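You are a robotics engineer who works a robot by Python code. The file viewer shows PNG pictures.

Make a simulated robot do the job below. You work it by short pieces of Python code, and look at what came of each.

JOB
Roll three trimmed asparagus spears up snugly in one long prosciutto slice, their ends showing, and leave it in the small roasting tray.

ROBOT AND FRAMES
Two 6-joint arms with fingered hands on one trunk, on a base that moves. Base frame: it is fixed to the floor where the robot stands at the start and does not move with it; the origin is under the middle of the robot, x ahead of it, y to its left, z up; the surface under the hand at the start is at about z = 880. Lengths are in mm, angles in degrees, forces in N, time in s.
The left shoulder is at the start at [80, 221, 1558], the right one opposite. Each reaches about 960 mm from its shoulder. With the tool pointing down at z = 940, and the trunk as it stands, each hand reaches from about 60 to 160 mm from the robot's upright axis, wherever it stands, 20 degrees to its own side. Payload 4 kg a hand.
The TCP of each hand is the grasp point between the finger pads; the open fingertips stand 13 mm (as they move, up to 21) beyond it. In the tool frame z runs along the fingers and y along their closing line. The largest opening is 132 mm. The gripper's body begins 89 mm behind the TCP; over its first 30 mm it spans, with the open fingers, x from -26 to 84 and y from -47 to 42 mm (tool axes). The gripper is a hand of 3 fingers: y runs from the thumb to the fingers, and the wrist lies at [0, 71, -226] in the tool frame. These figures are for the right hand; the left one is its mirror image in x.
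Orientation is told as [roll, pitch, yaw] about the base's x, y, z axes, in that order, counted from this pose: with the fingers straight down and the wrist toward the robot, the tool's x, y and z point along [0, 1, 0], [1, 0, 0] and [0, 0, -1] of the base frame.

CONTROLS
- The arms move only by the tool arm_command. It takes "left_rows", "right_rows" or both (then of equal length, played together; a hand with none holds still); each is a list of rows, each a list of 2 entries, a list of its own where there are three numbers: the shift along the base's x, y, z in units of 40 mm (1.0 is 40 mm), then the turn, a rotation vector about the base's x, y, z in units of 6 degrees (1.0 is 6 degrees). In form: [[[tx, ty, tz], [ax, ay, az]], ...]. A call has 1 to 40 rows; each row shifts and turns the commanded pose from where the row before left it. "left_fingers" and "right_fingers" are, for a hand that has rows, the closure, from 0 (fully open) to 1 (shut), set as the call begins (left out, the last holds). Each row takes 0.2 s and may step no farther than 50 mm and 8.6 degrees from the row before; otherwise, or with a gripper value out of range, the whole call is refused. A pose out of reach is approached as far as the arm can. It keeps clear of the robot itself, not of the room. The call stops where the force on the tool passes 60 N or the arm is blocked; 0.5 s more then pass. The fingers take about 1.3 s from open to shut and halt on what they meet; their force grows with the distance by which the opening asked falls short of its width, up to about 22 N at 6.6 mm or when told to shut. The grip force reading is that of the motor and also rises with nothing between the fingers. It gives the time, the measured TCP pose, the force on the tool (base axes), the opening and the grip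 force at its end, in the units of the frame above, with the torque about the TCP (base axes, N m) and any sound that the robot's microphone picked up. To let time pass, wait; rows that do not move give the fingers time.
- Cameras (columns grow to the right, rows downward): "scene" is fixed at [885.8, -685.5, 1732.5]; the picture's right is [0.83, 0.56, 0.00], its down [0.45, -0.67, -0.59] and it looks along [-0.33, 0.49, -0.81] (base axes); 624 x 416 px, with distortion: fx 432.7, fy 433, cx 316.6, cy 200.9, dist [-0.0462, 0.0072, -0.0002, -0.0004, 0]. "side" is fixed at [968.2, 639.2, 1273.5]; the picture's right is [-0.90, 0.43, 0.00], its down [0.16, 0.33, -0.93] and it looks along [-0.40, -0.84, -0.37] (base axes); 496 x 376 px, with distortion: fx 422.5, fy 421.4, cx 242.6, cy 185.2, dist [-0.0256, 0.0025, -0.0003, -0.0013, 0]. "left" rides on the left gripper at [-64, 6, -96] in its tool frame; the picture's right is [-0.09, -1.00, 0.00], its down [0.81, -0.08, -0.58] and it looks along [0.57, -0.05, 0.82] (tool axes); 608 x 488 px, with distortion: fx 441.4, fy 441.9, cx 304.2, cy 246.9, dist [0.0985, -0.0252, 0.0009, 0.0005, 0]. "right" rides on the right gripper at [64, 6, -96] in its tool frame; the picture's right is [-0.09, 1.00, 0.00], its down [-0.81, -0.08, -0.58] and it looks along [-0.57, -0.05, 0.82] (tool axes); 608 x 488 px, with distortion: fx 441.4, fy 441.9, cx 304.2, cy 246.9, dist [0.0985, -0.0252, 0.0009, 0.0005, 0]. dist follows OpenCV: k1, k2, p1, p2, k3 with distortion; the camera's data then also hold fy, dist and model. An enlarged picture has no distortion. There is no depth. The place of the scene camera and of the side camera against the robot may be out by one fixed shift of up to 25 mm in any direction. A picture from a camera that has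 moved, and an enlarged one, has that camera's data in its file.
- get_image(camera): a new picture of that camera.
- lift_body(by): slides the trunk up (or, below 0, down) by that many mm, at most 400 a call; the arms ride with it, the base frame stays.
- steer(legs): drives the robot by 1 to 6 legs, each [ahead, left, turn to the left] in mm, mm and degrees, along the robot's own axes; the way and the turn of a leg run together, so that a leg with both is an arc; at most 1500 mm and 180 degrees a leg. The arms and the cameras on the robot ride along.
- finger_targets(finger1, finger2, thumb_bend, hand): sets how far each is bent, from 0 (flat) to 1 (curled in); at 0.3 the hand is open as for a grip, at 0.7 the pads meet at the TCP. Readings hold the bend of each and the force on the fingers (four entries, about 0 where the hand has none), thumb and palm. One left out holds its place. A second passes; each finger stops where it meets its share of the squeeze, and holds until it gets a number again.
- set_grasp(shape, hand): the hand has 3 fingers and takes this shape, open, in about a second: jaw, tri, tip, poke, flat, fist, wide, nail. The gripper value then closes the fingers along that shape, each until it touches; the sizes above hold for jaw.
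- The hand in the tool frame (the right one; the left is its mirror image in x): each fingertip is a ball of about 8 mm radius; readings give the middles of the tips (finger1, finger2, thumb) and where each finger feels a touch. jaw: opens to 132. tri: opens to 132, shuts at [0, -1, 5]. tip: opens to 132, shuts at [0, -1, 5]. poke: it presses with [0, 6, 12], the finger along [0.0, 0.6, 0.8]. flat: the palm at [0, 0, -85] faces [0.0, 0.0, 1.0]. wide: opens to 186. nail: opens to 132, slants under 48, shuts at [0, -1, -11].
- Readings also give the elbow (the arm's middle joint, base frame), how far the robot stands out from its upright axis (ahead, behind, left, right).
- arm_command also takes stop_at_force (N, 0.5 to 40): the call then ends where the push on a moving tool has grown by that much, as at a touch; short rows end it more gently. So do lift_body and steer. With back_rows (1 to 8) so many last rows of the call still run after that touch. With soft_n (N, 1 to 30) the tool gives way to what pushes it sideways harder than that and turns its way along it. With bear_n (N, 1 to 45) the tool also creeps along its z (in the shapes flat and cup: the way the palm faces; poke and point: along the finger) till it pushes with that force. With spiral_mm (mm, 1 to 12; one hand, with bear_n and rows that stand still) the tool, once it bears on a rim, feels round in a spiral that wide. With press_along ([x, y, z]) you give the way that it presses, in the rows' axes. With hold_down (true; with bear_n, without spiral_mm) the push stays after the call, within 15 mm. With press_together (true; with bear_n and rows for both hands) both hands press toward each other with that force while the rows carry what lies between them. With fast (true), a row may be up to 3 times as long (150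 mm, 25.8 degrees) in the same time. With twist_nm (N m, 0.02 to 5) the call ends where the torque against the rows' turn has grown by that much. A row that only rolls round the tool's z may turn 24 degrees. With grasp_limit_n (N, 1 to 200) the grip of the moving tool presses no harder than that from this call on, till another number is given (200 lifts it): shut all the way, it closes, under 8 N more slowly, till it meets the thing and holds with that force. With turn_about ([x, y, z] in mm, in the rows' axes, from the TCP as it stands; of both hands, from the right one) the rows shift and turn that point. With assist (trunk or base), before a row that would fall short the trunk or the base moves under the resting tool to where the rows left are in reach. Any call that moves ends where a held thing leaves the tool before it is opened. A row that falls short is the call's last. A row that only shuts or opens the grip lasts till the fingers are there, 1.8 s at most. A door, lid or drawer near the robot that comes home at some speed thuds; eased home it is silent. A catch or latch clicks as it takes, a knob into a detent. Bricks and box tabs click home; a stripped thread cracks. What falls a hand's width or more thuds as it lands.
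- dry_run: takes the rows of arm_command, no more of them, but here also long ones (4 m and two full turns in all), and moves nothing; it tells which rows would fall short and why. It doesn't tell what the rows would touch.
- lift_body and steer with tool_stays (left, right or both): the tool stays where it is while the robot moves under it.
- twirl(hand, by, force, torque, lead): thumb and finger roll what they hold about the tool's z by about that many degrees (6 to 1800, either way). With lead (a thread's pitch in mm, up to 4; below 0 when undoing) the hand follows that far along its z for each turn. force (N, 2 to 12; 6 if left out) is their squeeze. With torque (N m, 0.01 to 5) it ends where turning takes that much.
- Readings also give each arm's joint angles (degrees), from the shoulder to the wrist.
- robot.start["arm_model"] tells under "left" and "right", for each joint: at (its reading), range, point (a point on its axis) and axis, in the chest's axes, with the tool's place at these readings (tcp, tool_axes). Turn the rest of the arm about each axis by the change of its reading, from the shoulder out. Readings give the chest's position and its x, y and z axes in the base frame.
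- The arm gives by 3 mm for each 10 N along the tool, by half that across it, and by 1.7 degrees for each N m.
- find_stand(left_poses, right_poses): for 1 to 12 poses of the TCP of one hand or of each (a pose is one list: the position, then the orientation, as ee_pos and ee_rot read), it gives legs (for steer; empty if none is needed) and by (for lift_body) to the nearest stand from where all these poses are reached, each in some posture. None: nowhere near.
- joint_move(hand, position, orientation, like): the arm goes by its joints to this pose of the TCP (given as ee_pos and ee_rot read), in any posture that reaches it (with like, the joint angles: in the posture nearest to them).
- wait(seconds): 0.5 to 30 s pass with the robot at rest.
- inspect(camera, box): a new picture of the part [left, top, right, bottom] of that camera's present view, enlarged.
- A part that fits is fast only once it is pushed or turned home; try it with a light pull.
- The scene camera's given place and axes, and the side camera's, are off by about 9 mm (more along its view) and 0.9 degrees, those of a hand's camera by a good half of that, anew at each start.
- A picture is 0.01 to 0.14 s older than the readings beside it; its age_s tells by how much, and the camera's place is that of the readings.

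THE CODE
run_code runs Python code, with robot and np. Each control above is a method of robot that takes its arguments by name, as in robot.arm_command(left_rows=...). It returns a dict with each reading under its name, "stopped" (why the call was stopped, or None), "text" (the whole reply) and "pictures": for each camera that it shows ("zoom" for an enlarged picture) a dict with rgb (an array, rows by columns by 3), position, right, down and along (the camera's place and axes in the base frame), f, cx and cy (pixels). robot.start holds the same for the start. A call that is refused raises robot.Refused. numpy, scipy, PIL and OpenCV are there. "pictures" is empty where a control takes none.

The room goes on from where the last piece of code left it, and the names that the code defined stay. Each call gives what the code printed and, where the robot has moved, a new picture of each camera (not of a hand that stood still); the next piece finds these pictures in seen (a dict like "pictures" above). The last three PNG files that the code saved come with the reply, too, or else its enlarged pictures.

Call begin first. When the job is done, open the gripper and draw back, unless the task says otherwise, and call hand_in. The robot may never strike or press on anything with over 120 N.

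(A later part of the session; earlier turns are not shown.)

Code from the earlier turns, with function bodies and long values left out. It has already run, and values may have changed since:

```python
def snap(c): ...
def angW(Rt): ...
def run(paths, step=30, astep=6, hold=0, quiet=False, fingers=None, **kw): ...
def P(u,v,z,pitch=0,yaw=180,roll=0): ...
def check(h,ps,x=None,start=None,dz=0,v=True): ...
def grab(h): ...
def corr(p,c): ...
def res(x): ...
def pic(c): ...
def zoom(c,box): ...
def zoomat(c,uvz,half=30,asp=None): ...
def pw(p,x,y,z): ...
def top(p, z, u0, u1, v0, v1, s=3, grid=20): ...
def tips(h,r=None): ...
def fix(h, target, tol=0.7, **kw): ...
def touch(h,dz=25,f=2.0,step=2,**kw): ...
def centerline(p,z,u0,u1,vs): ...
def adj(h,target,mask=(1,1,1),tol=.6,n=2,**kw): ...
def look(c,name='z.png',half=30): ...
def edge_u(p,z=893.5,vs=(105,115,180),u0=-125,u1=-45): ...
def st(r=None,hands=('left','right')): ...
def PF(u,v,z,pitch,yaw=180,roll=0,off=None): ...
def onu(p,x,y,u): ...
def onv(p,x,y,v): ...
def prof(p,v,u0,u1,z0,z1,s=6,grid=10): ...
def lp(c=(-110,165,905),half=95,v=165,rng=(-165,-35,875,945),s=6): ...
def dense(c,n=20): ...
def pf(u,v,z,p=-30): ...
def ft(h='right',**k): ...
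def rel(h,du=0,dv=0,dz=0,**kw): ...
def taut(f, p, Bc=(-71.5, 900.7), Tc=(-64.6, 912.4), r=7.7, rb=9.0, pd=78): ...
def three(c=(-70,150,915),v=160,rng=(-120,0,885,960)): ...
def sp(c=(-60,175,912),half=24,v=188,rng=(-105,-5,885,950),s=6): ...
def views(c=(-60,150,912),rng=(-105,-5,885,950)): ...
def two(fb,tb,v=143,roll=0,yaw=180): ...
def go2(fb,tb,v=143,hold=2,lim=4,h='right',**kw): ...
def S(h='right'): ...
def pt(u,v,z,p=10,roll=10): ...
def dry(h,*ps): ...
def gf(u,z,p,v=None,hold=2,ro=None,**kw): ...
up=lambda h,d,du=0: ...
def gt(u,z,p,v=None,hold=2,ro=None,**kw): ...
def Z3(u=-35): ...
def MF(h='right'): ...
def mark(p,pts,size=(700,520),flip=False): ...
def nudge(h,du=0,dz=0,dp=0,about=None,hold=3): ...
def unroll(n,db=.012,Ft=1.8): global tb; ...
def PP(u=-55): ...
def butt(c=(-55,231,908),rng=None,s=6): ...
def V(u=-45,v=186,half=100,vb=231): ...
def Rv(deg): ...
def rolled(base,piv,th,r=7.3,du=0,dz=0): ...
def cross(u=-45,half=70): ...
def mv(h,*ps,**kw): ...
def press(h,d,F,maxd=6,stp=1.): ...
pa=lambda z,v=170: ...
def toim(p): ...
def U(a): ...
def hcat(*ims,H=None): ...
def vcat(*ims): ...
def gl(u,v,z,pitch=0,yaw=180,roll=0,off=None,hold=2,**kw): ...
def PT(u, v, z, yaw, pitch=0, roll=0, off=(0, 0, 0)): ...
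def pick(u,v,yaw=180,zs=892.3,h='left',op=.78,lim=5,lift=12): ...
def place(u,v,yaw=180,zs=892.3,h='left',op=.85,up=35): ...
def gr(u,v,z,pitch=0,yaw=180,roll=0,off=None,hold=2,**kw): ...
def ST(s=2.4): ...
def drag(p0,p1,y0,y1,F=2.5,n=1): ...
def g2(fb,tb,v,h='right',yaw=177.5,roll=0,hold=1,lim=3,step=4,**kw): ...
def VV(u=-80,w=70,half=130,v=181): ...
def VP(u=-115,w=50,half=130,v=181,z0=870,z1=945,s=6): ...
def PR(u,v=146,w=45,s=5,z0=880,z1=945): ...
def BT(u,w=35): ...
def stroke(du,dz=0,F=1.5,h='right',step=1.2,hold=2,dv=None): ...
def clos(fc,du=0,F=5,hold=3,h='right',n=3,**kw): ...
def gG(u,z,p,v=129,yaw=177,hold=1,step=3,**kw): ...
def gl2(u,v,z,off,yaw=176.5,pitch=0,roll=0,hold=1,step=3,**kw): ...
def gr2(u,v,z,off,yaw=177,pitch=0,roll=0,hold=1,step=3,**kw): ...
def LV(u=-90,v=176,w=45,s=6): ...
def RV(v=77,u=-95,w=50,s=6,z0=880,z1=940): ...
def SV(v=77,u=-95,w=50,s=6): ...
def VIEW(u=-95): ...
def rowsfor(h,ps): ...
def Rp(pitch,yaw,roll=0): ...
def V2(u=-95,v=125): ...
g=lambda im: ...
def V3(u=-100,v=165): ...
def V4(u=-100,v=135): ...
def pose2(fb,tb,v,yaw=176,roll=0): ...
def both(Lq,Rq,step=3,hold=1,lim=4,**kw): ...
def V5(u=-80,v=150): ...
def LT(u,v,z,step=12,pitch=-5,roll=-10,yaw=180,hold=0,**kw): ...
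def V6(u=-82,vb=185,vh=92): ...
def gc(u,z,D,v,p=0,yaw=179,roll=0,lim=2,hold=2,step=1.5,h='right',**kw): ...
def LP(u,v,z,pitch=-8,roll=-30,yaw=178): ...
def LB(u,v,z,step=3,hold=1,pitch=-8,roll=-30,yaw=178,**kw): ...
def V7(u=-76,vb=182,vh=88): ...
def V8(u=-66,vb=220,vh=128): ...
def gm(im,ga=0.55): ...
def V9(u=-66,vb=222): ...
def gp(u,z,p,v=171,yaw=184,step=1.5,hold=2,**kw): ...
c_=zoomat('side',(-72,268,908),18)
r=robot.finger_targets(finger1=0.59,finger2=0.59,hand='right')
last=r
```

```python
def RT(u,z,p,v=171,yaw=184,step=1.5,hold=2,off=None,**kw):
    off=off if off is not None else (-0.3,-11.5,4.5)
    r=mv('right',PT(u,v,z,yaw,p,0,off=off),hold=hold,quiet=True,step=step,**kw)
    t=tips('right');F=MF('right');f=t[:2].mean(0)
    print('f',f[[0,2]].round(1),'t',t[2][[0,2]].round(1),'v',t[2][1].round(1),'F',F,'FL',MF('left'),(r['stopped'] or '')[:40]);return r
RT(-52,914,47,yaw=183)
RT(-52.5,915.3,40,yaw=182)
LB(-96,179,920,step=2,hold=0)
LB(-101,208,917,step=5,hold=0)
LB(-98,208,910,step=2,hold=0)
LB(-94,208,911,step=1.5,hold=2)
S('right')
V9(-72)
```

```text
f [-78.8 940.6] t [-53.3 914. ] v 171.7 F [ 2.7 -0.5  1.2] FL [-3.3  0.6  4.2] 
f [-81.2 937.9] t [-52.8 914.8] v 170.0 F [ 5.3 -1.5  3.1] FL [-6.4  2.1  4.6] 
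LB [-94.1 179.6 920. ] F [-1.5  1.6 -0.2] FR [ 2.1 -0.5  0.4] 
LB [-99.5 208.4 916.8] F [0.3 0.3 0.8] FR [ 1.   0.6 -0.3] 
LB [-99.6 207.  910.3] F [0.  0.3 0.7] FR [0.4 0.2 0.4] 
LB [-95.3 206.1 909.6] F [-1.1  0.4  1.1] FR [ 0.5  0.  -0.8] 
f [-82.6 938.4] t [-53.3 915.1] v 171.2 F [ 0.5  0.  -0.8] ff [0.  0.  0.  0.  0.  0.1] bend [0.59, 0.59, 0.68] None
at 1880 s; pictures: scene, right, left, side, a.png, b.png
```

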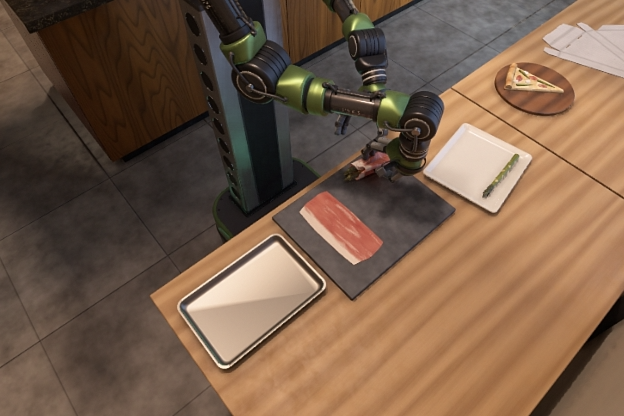

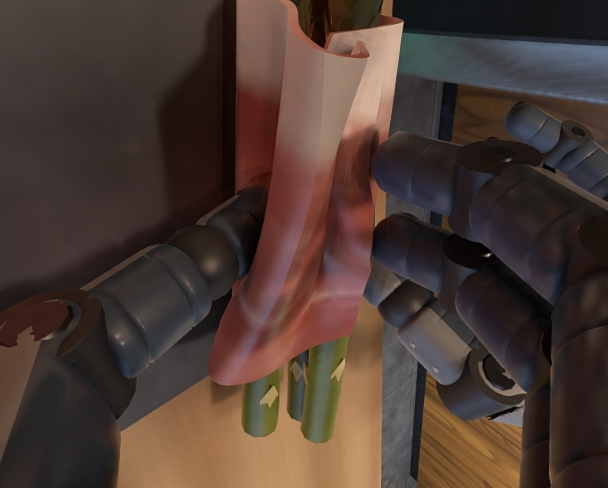

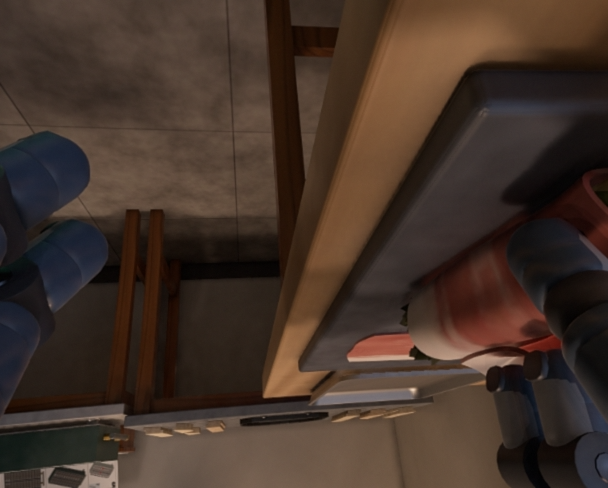

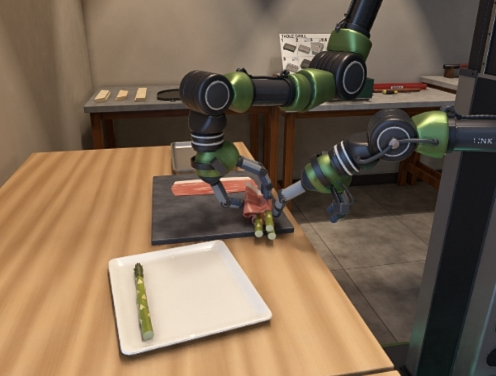

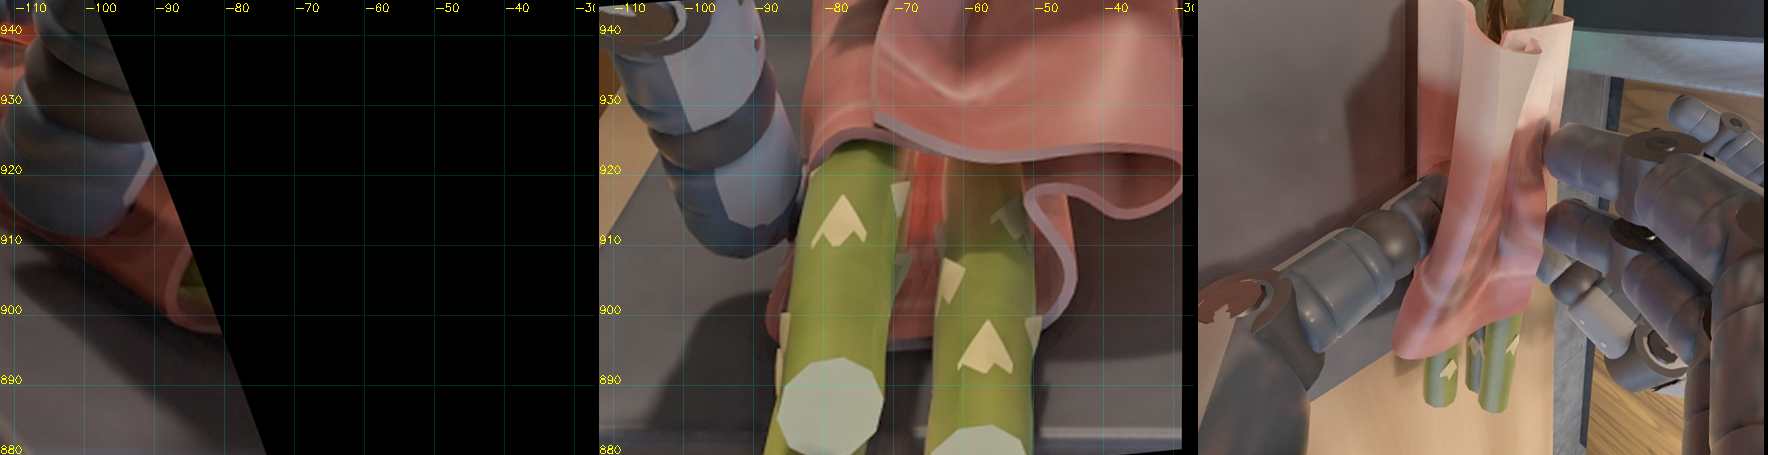

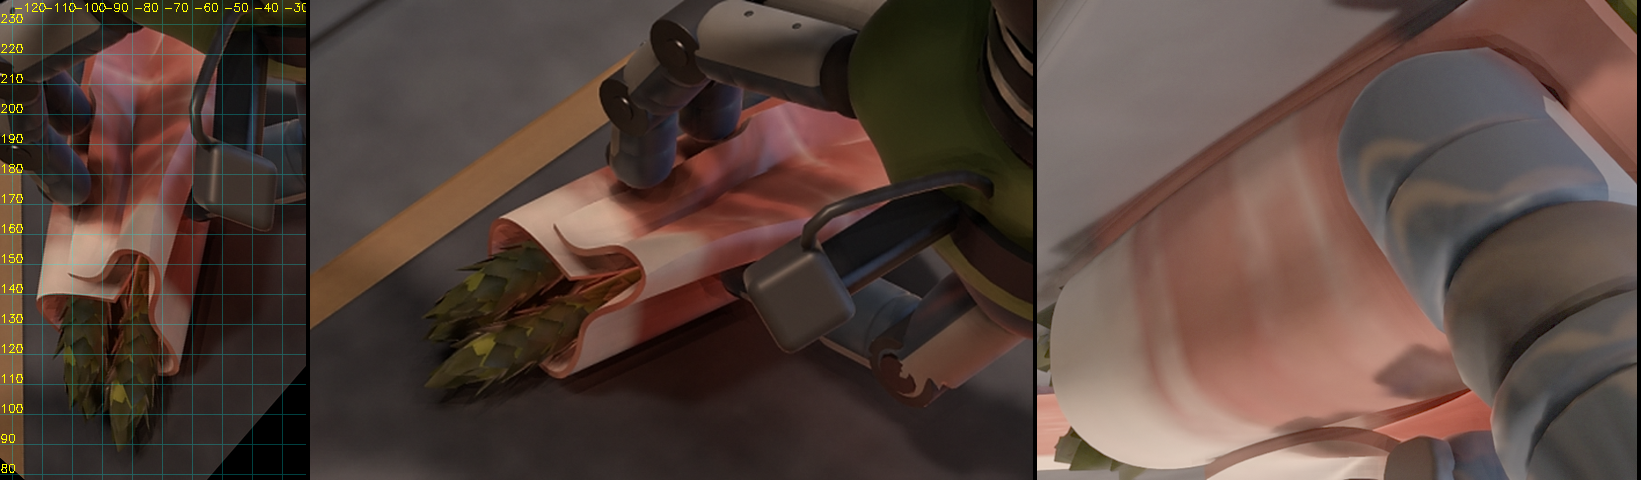

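```python
g2((-85,939),(-55,915),169,yaw=178,hold=1,lim=3,step=2.5)
g2((-98,934),(-56.5,914),168,yaw=174,hold=0,lim=3,step=3)
g2((-108,922),(-57.5,913),167,yaw=171,hold=0,lim=3,step=3)
g2((-106,915),(-58,912.5),167,yaw=171,hold=2,lim=3,step=2)
def V10(u=-72,vb=222,vh=128):
    p1_=zoomat('scene',(u-8,168,905),36)
    hcat(prof(zoomat('side',(u,vb,912),22),vb,u-45,u+45,880,945,s=7),prof(zoomat('side',(u+6,268,908),18),268,u-34,u+46,880,945,s=7),g(zoomat('scene',(u-14,vh+5,908),16)['rgb']).copy()[:,60:560],H=455).save('a.png')
    hcat(top(p1_,905,u-62,u+50,78,278,s=2.4,grid=10),p1_['rgb'],gm(snap('right')['rgb'],.65),H=480).save('b.png')
V10()
```

```text
f [-86.3 938.5] t [-59.8 916.5] v 169.8 p 39 F [-0.2 -0.3  0. ] ff [0. 0. 0.] 
f [-98.7 932.7] t [-57.7 912.3] v 165.3 p 26 F [0.5 0.3 0.3] ff [0.  0.  0.1] 
f [-107.8  920.9] t [-57.9 911.6] v 164.5 p 10 F [ 0.2  0.1 -0.1] ff [0. 0. 0.] 
f [-106.   913.5] t [-62. 911.] v 164.3 p 3 F [0.1 0.2 0.5] ff [0.  0.1 0. ]
at 1885 s; pictures: scene, right, side, a.png, b.png
```

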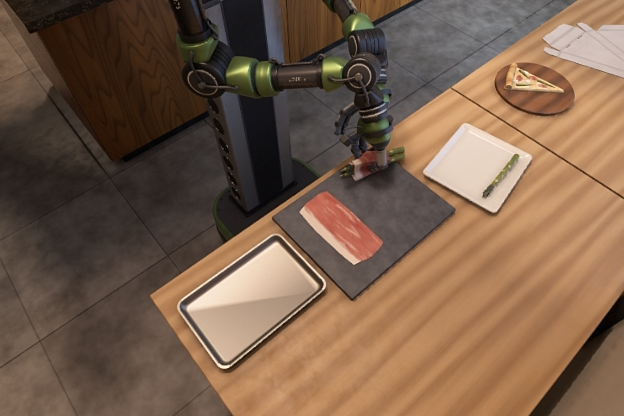

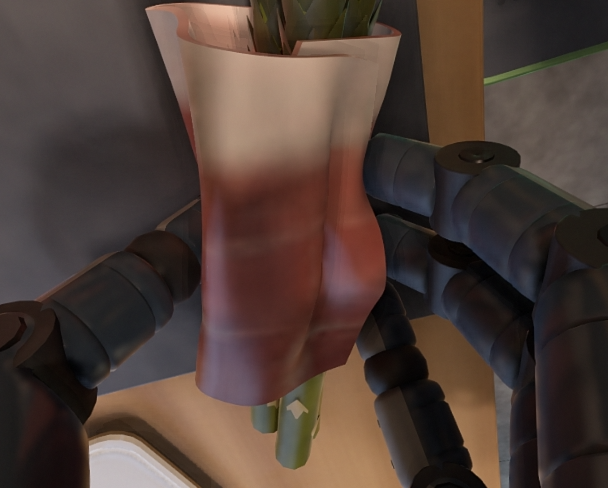

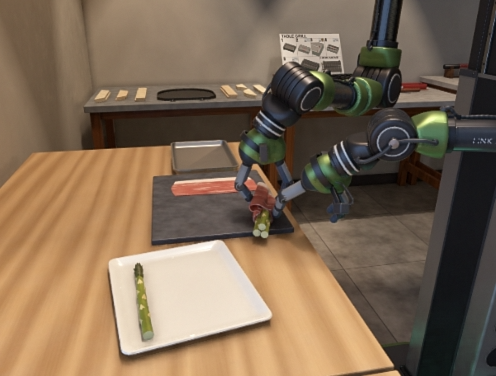

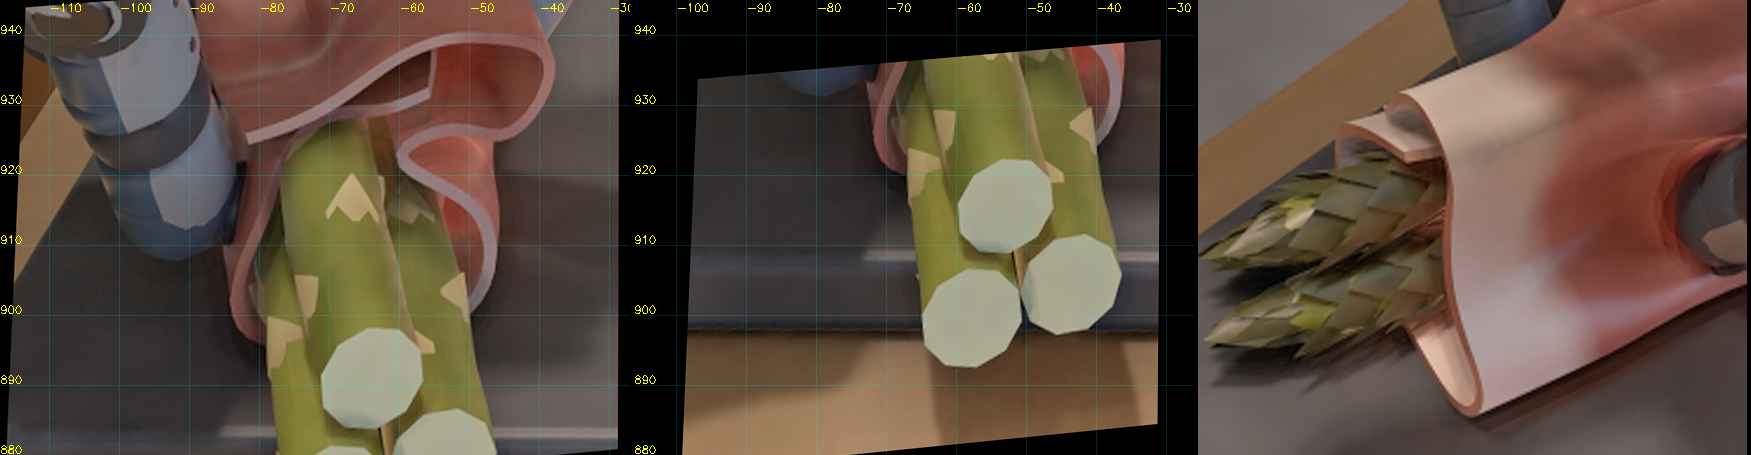

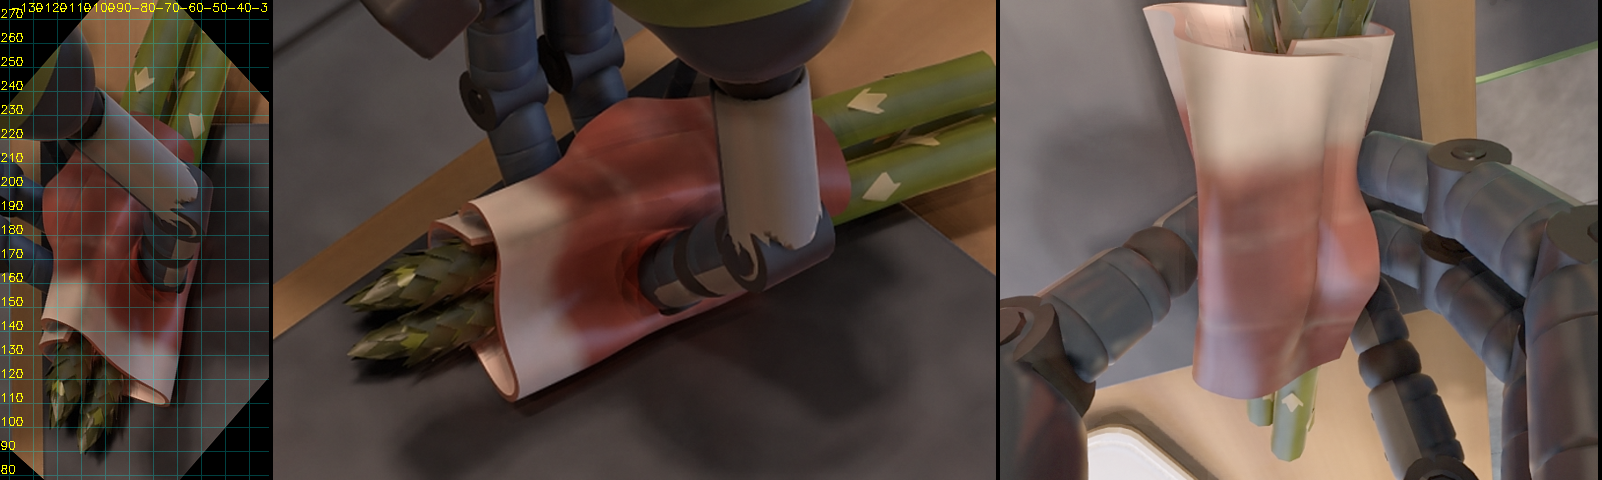

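```python
LB(-102,212,915,step=3,hold=0)
LB(-110,235,950,step=8,hold=0)
gc(-81.5,912,44,167,p=3,yaw=166,lim=3,hold=1)
gc(-80,911,36,167,p=2,yaw=166,lim=3,hold=4)
V10()
```

```text
LB [-106.   210.4  914.7] F [-0.5 -0.2  0.1] FR [ 1.  -0.2  0.6] 
LB [-112.   232.5  948.8] F [ 0.1  0.9 -0.9] FR [0.5 0.8 0.6] 
f [-101.   912.5] t [-62.6 911.2] v 163.7 D 39.7 F [ 1.2 -0.7  2.1] g 0.1 
f [-97.9 912.4] t [-61.  911.4] v 163.3 D 37.9 F [0.2 0.2 3.8] g 3.0
at 1890 s; pictures: scene, right, left, side, a.png, b.png
```

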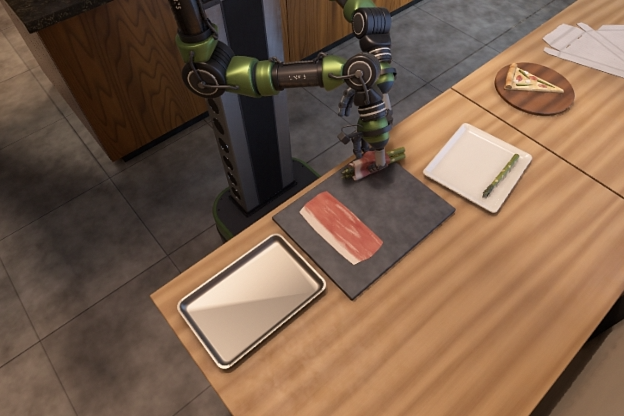

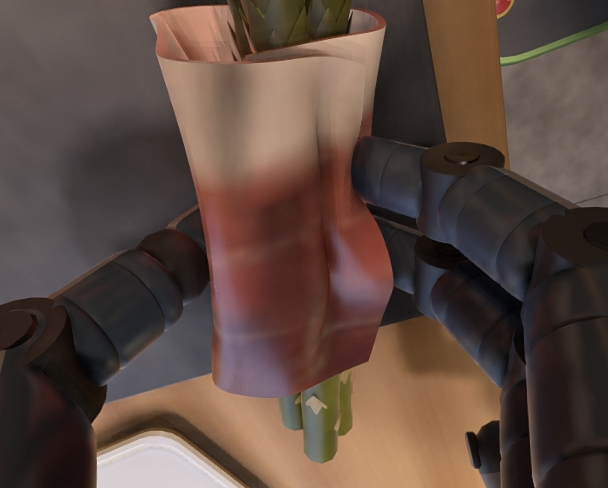

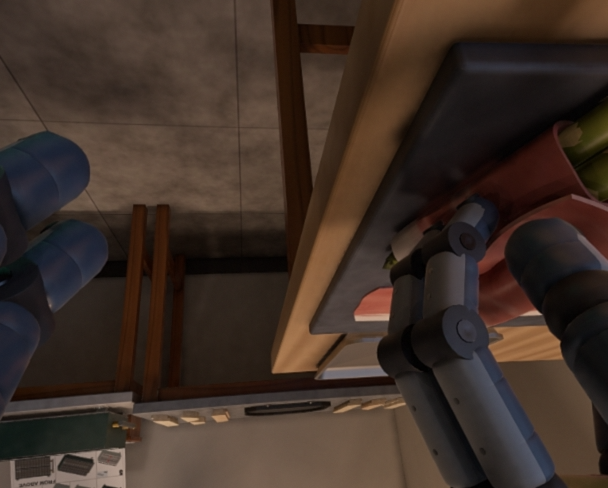

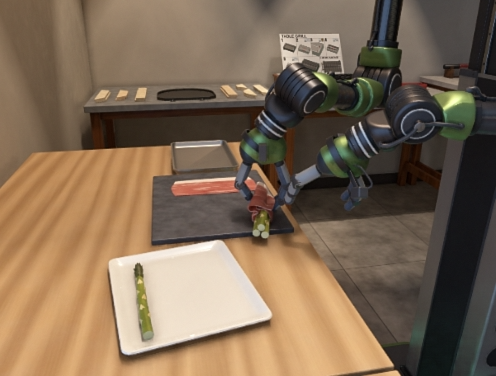

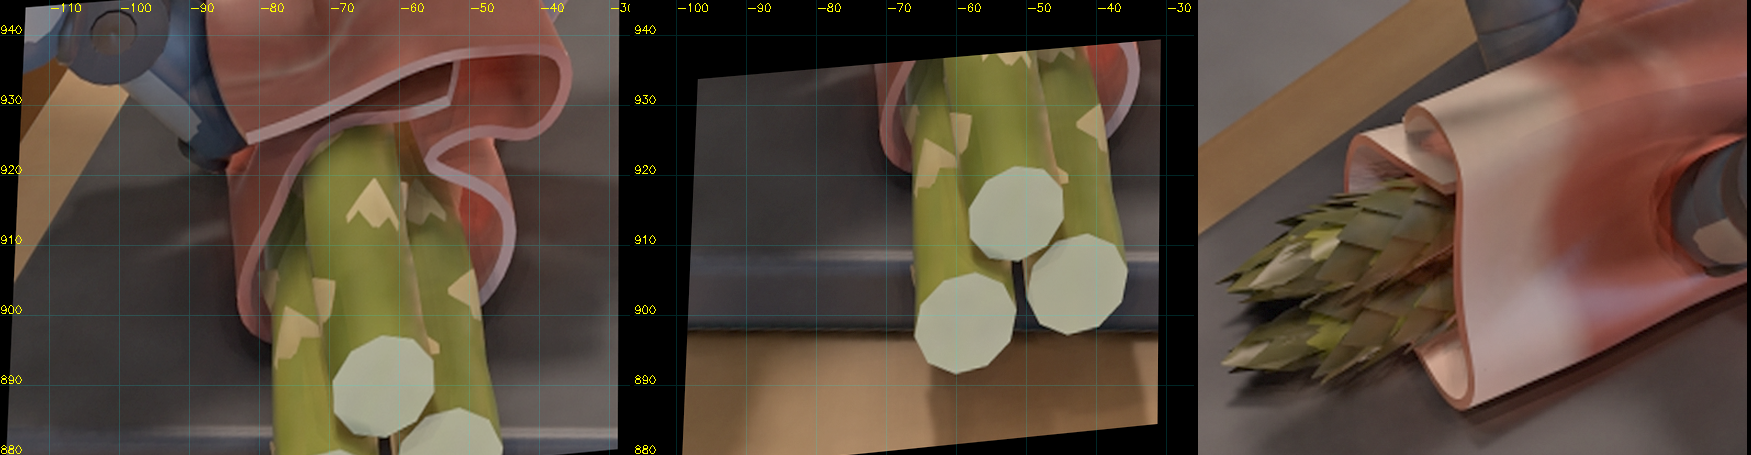

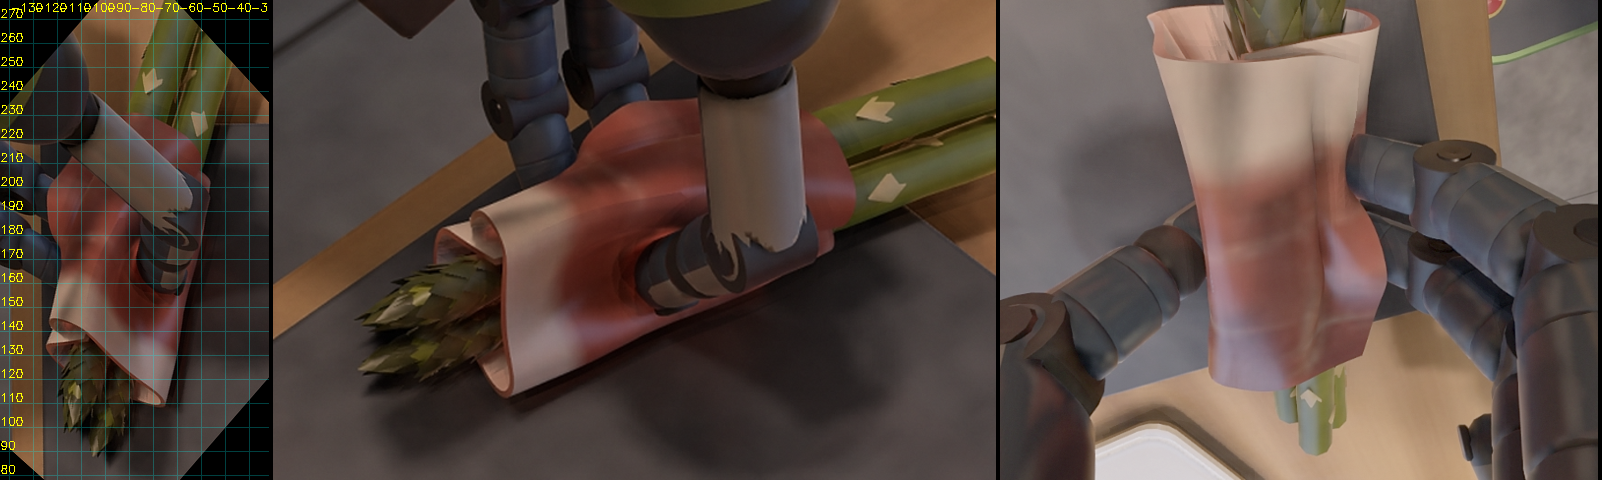

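```python
gp(-79,912.6,2,v=167,yaw=167,hold=2)
gp(-72,912.8,2,v=168,yaw=173,hold=1,step=2)
gp(-64,912.8,2,v=169,yaw=179,hold=3,step=2)
V10(-62)
```

```text
f [-97.1 912.3] t [-60.5 911.8] v 163.4 D 37.4 F [-0.5  0.5  1.9] g 3.0 
f [-91.  913.6] t [-55.4 913.5] v 166.1 D 35.9 F None g 2.8 
f [-86.1 912.9] t [-49.9 913.5] v 170.1 D 36.2 F [-2.3  0.2  4.5] g 3.4
at 1894 s; pictures: scene, right, side, a.png, b.png
```

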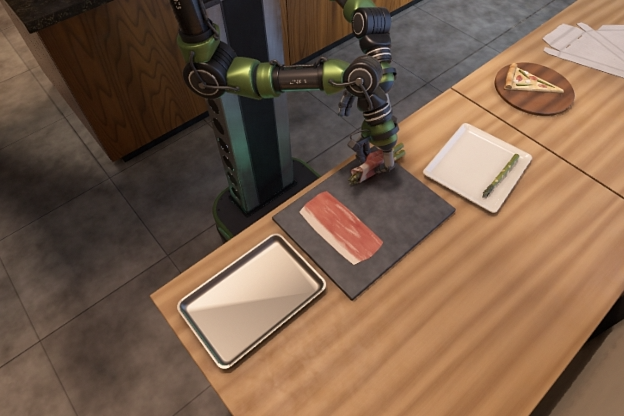

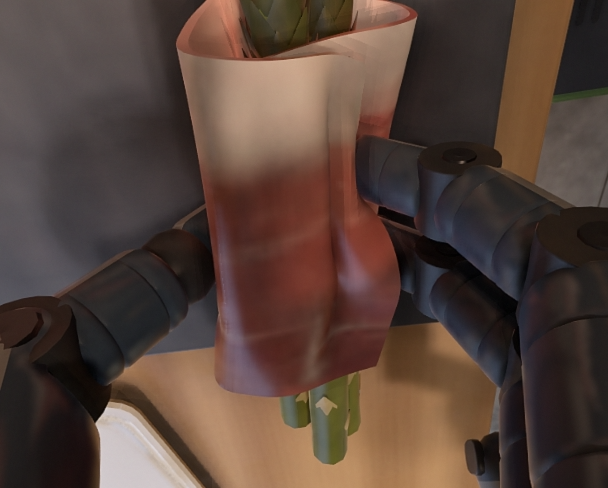

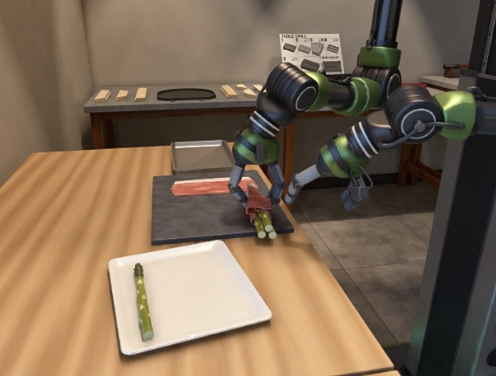

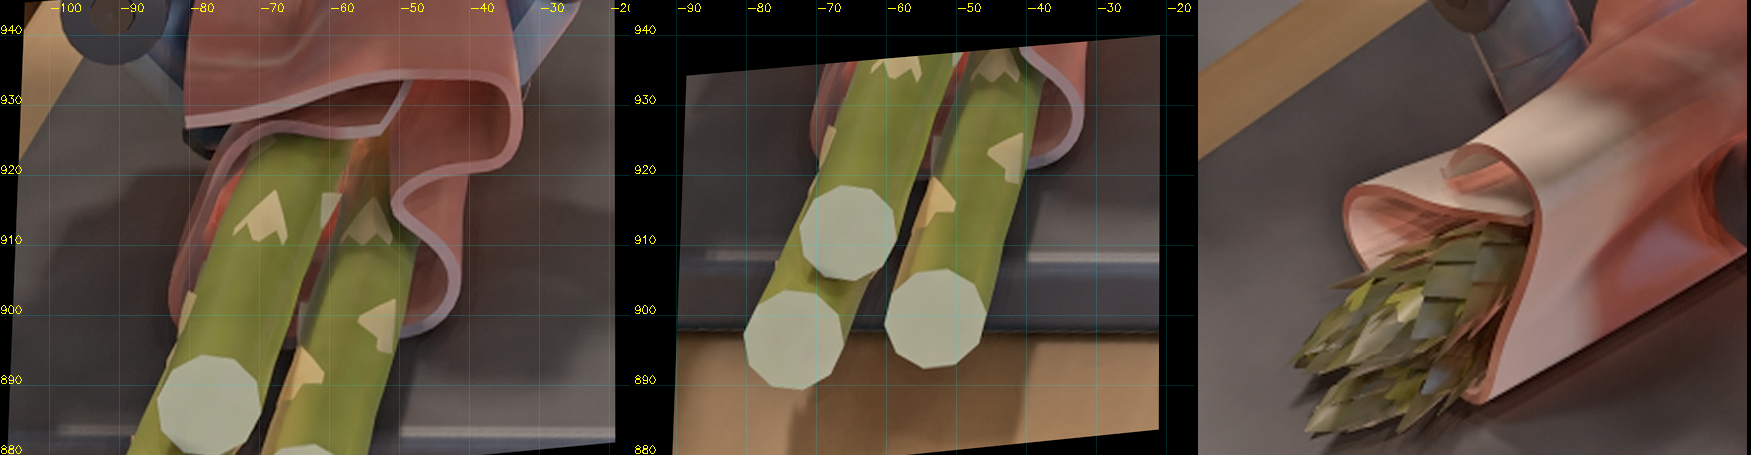

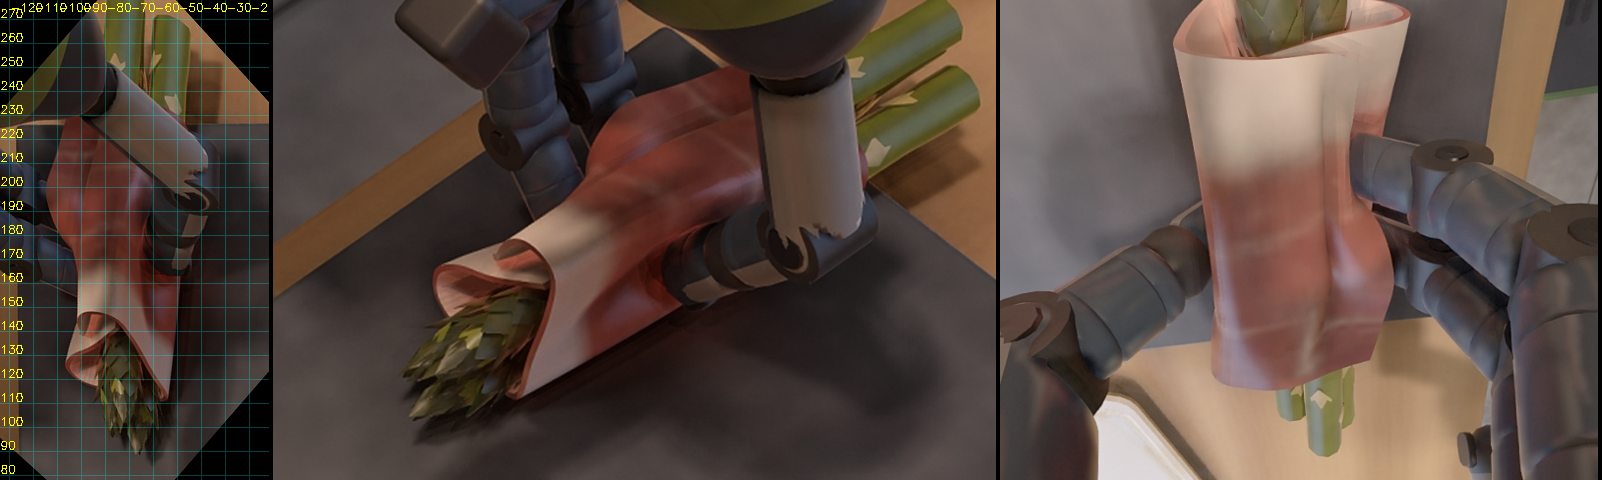

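```python
g2((-89.5,914),(-44,911),172,yaw=179,hold=1,lim=3,step=2)
gp(-66.5,910,10,v=176,yaw=179,hold=1,step=2)
gp(-71.5,911,6,v=176,yaw=179,hold=0,step=1.5)
gp(-77.5,913,1,v=176,yaw=179,hold=2,step=1.5)
V10(-68)
```

```text
f [-90.4 912.1] t [-44.7 909.6] v 172.5 p 4 F [-0.2 -0.3  0.3] ff [0. 0. 0.] 
f [-89.9 911.2] t [-45.3 904.9] v 175.9 D 45.0 F None g 0.1 
f [-94.6 910.9] t [-50.2 907.7] v 177.0 D 44.5 F None g 0.1 
f [-100.2  911.9] t [-55.7 912.8] v 175.3 D 44.5 F [0.2 0.2 0.2] g 0.1
at 1899 s; pictures: scene, right, side, a.png, b.png
```

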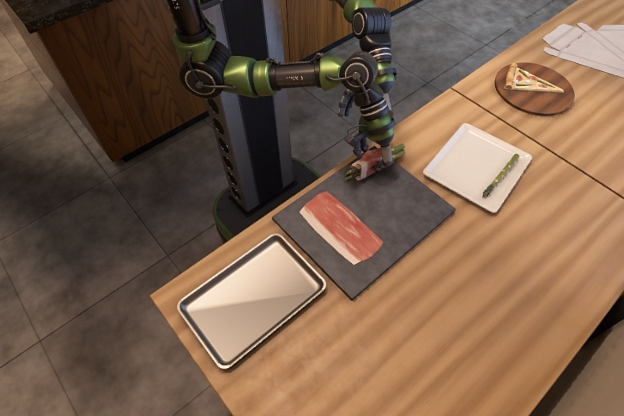

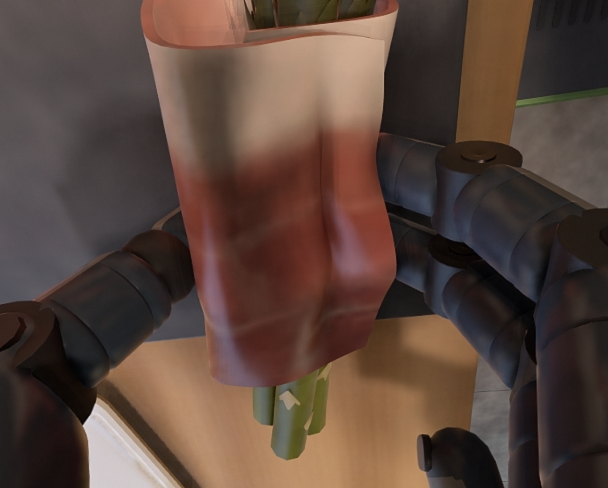

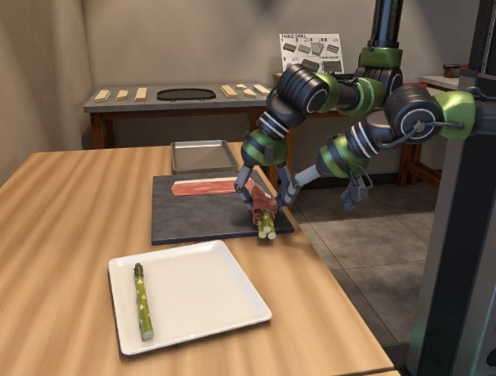

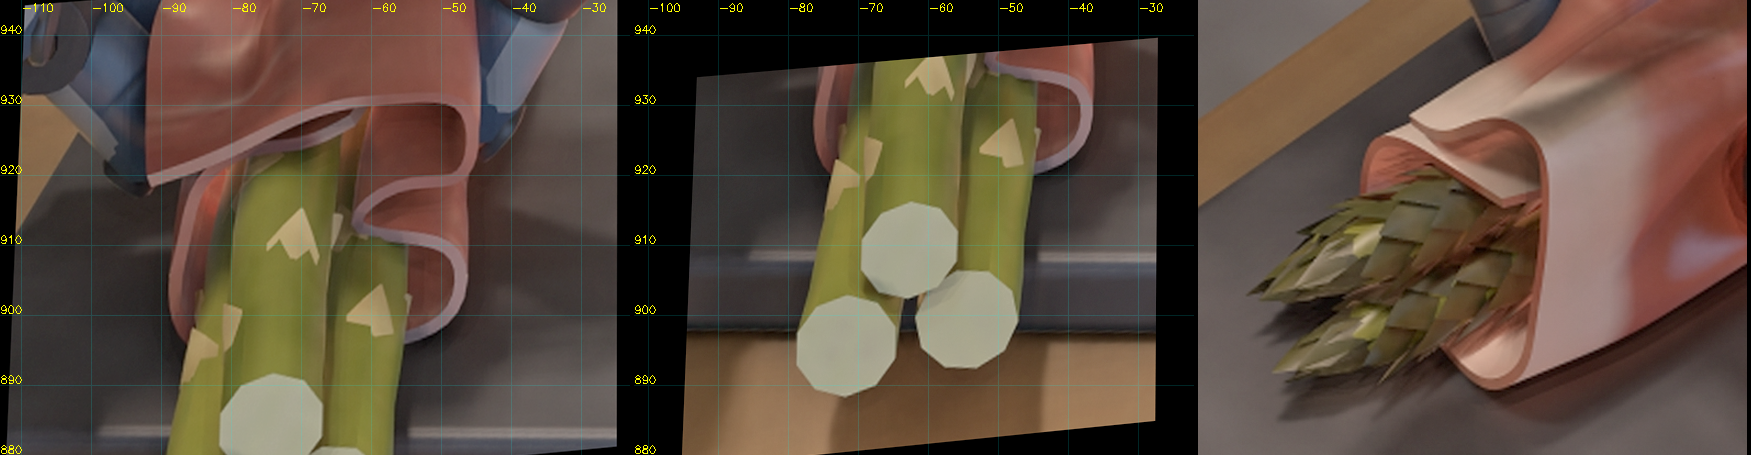

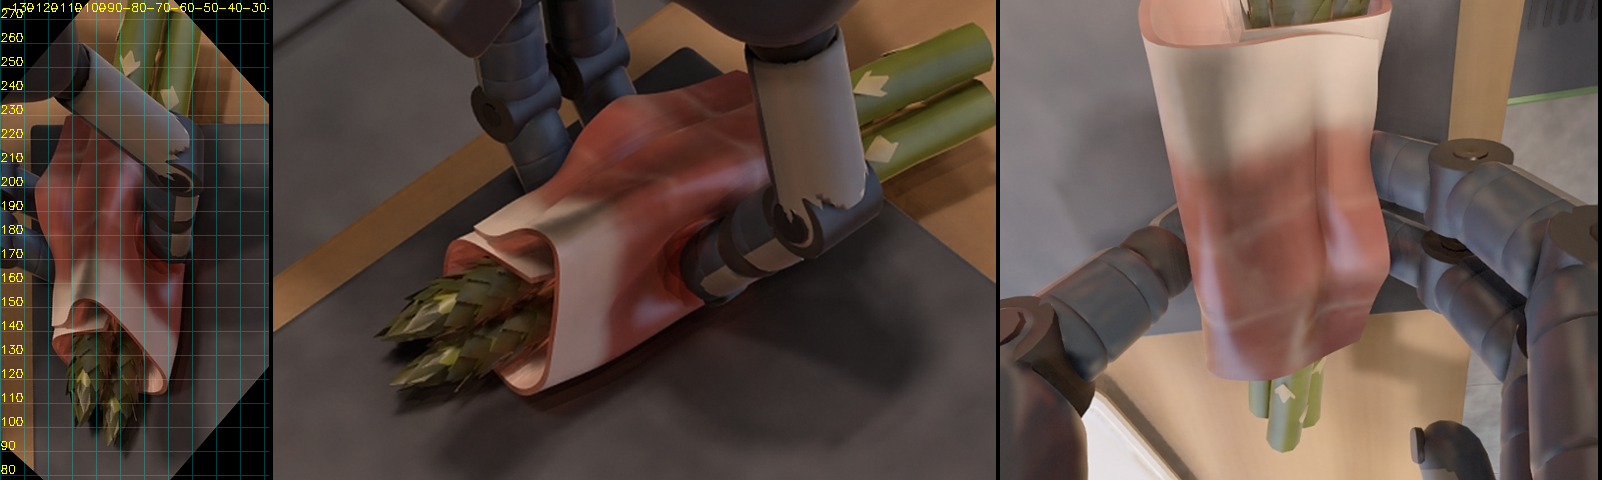

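```python
LB(-100,250,955,step=8,hold=0)
LB(-34,250,950,step=12,hold=0,pitch=2)
LB(-33,247,915,step=8,hold=0,pitch=2)
LB(-37,246,903,step=4,hold=1,pitch=2)
gp(-72,910,8,v=176,yaw=173,hold=1,step=2)
print(tips('left'))
V10(-68)
```

```text
LB [-101.   248.5  954.5] F [ 0.3 -0.  -0.4] FR [-0.4  0.2  0.5] 
LB [-35.3 249.1 950.2] F [-0.6 -0.2  0.2] FR [ 0.4 -0.4  0. ] 
LB [-35.1 245.2 914.8] F [-0.6 -0.2  0.3] FR [-0.4  0.5  0.7] 
LB [-40.7 242.4 902.6] F [ 0.1 -0.3 -0.3] FR [ 0.2 -0.  -0.2] 
f [-94.  912.2] t [-48.3 907.5] v 174.2 D 46.1 F None g 0.0 
[[-159.8  257.8  899.3]
 [-158.3  237.   911. ]
 [ -40.5  242.5  902.7]]
at 1907 s; pictures: scene, right, left, side, a.png, b.png
```

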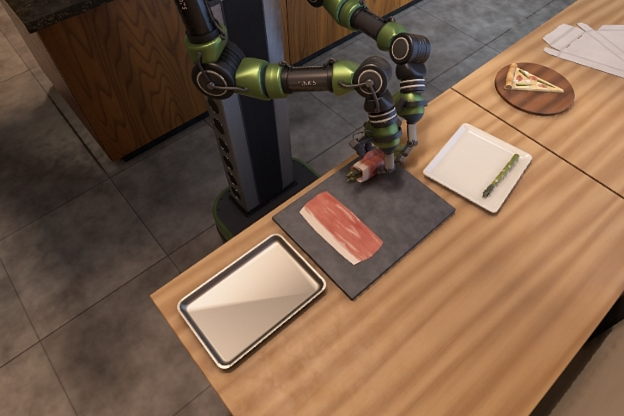

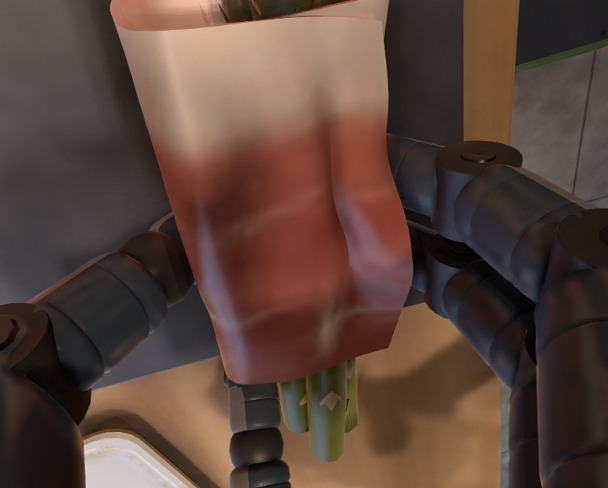

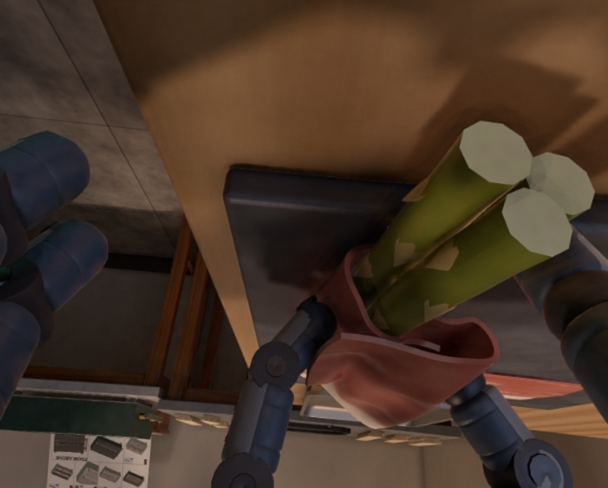

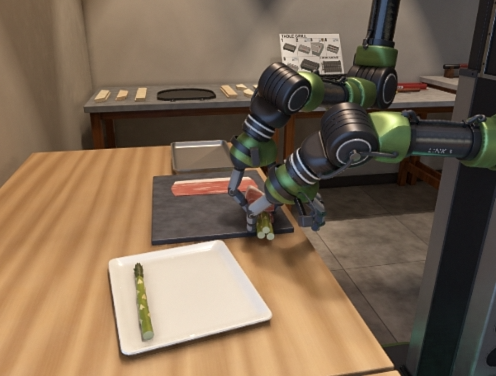

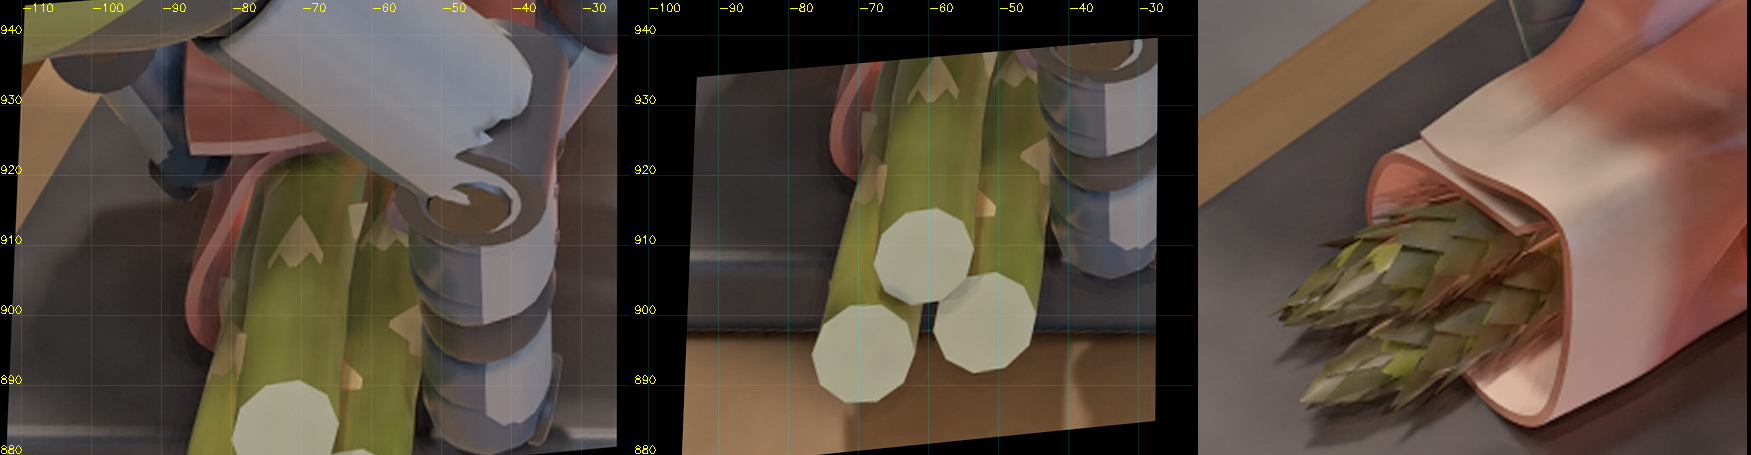

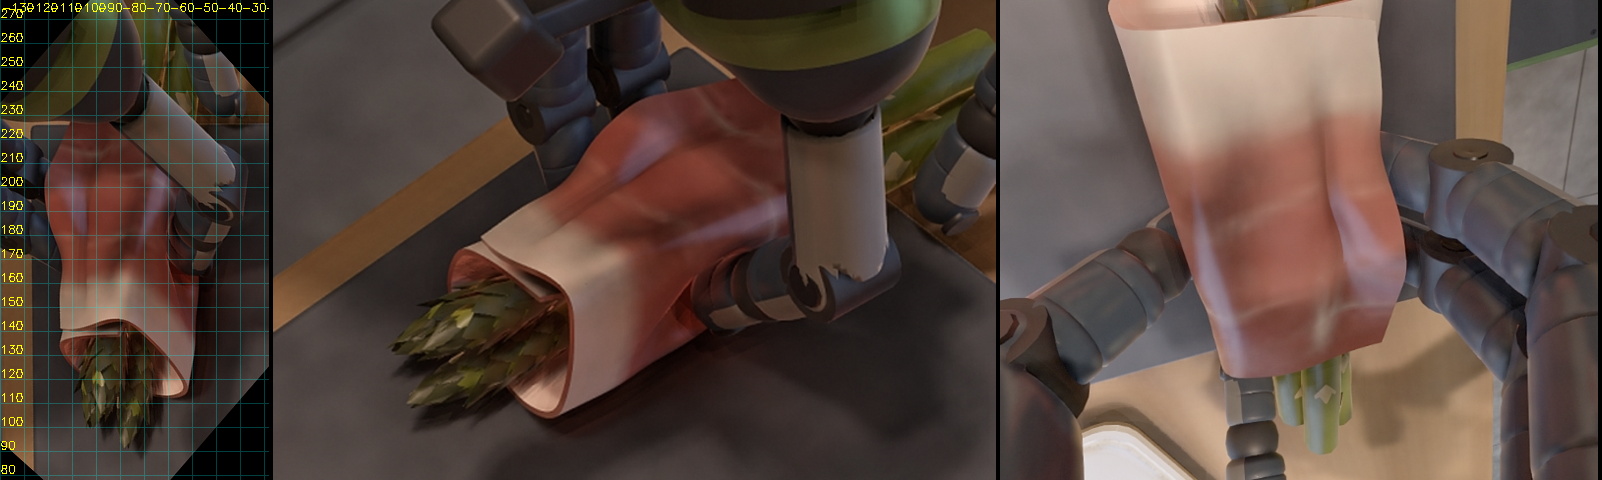

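```python
def RR(l,rr,step=1.5,hold=1,lp=2,rv=176,lv=246,yaw=172):
    r=run({'left':[LP(l[0],lv,l[1],lp)],'right':[PT(rr[0],rv,rr[1],yaw,rr[2],0,off=(0,-.5,4.6))]},step=step,hold=hold,quiet=True)
    t=tips('right');print('L',tips('left')[2].round(1),MF('left'),'f',t[:2].mean(0)[[0,2]].round(1),'t',t[2].round(1),MF('right'),r['stopped']);return r
RR((-43,905.5),(-76,910.5,7),hold=0)
RR((-49,910),(-81.5,913,2),hold=2)
def V11(u=-76,vb=222,vh=128):
    p1_=zoomat('scene',(u-8,168,905),36)
    hcat(prof(snap('left'),vb,u-40,u+45,880,945,s=7),gm(zoomat('left',(u,vb,915),110)['rgb'],.6),g(zoomat('scene',(u-16,vh+5,908),16)['rgb']).copy()[:,60:560],H=455).save('a.png')
    hcat(top(p1_,905,u-62,u+50,78,278,s=2.4,grid=10),p1_['rgb'],gm(snap('right')['rgb'],.65),H=480).save('b.png')
V11()
```

```text
L [-45.1 242.4 905.9] None f [-100.2  912.5] t [-55.3 174.5 907.3] None None
L [-51.7 243.9 909.6] [ 0.4 -0.   0. ] f [-103.8  912.3] t [-58.  172.5 912.1] [0.5 0.  1.2] None
at 1911 s; pictures: scene, right, left, side, a.png, b.png
```

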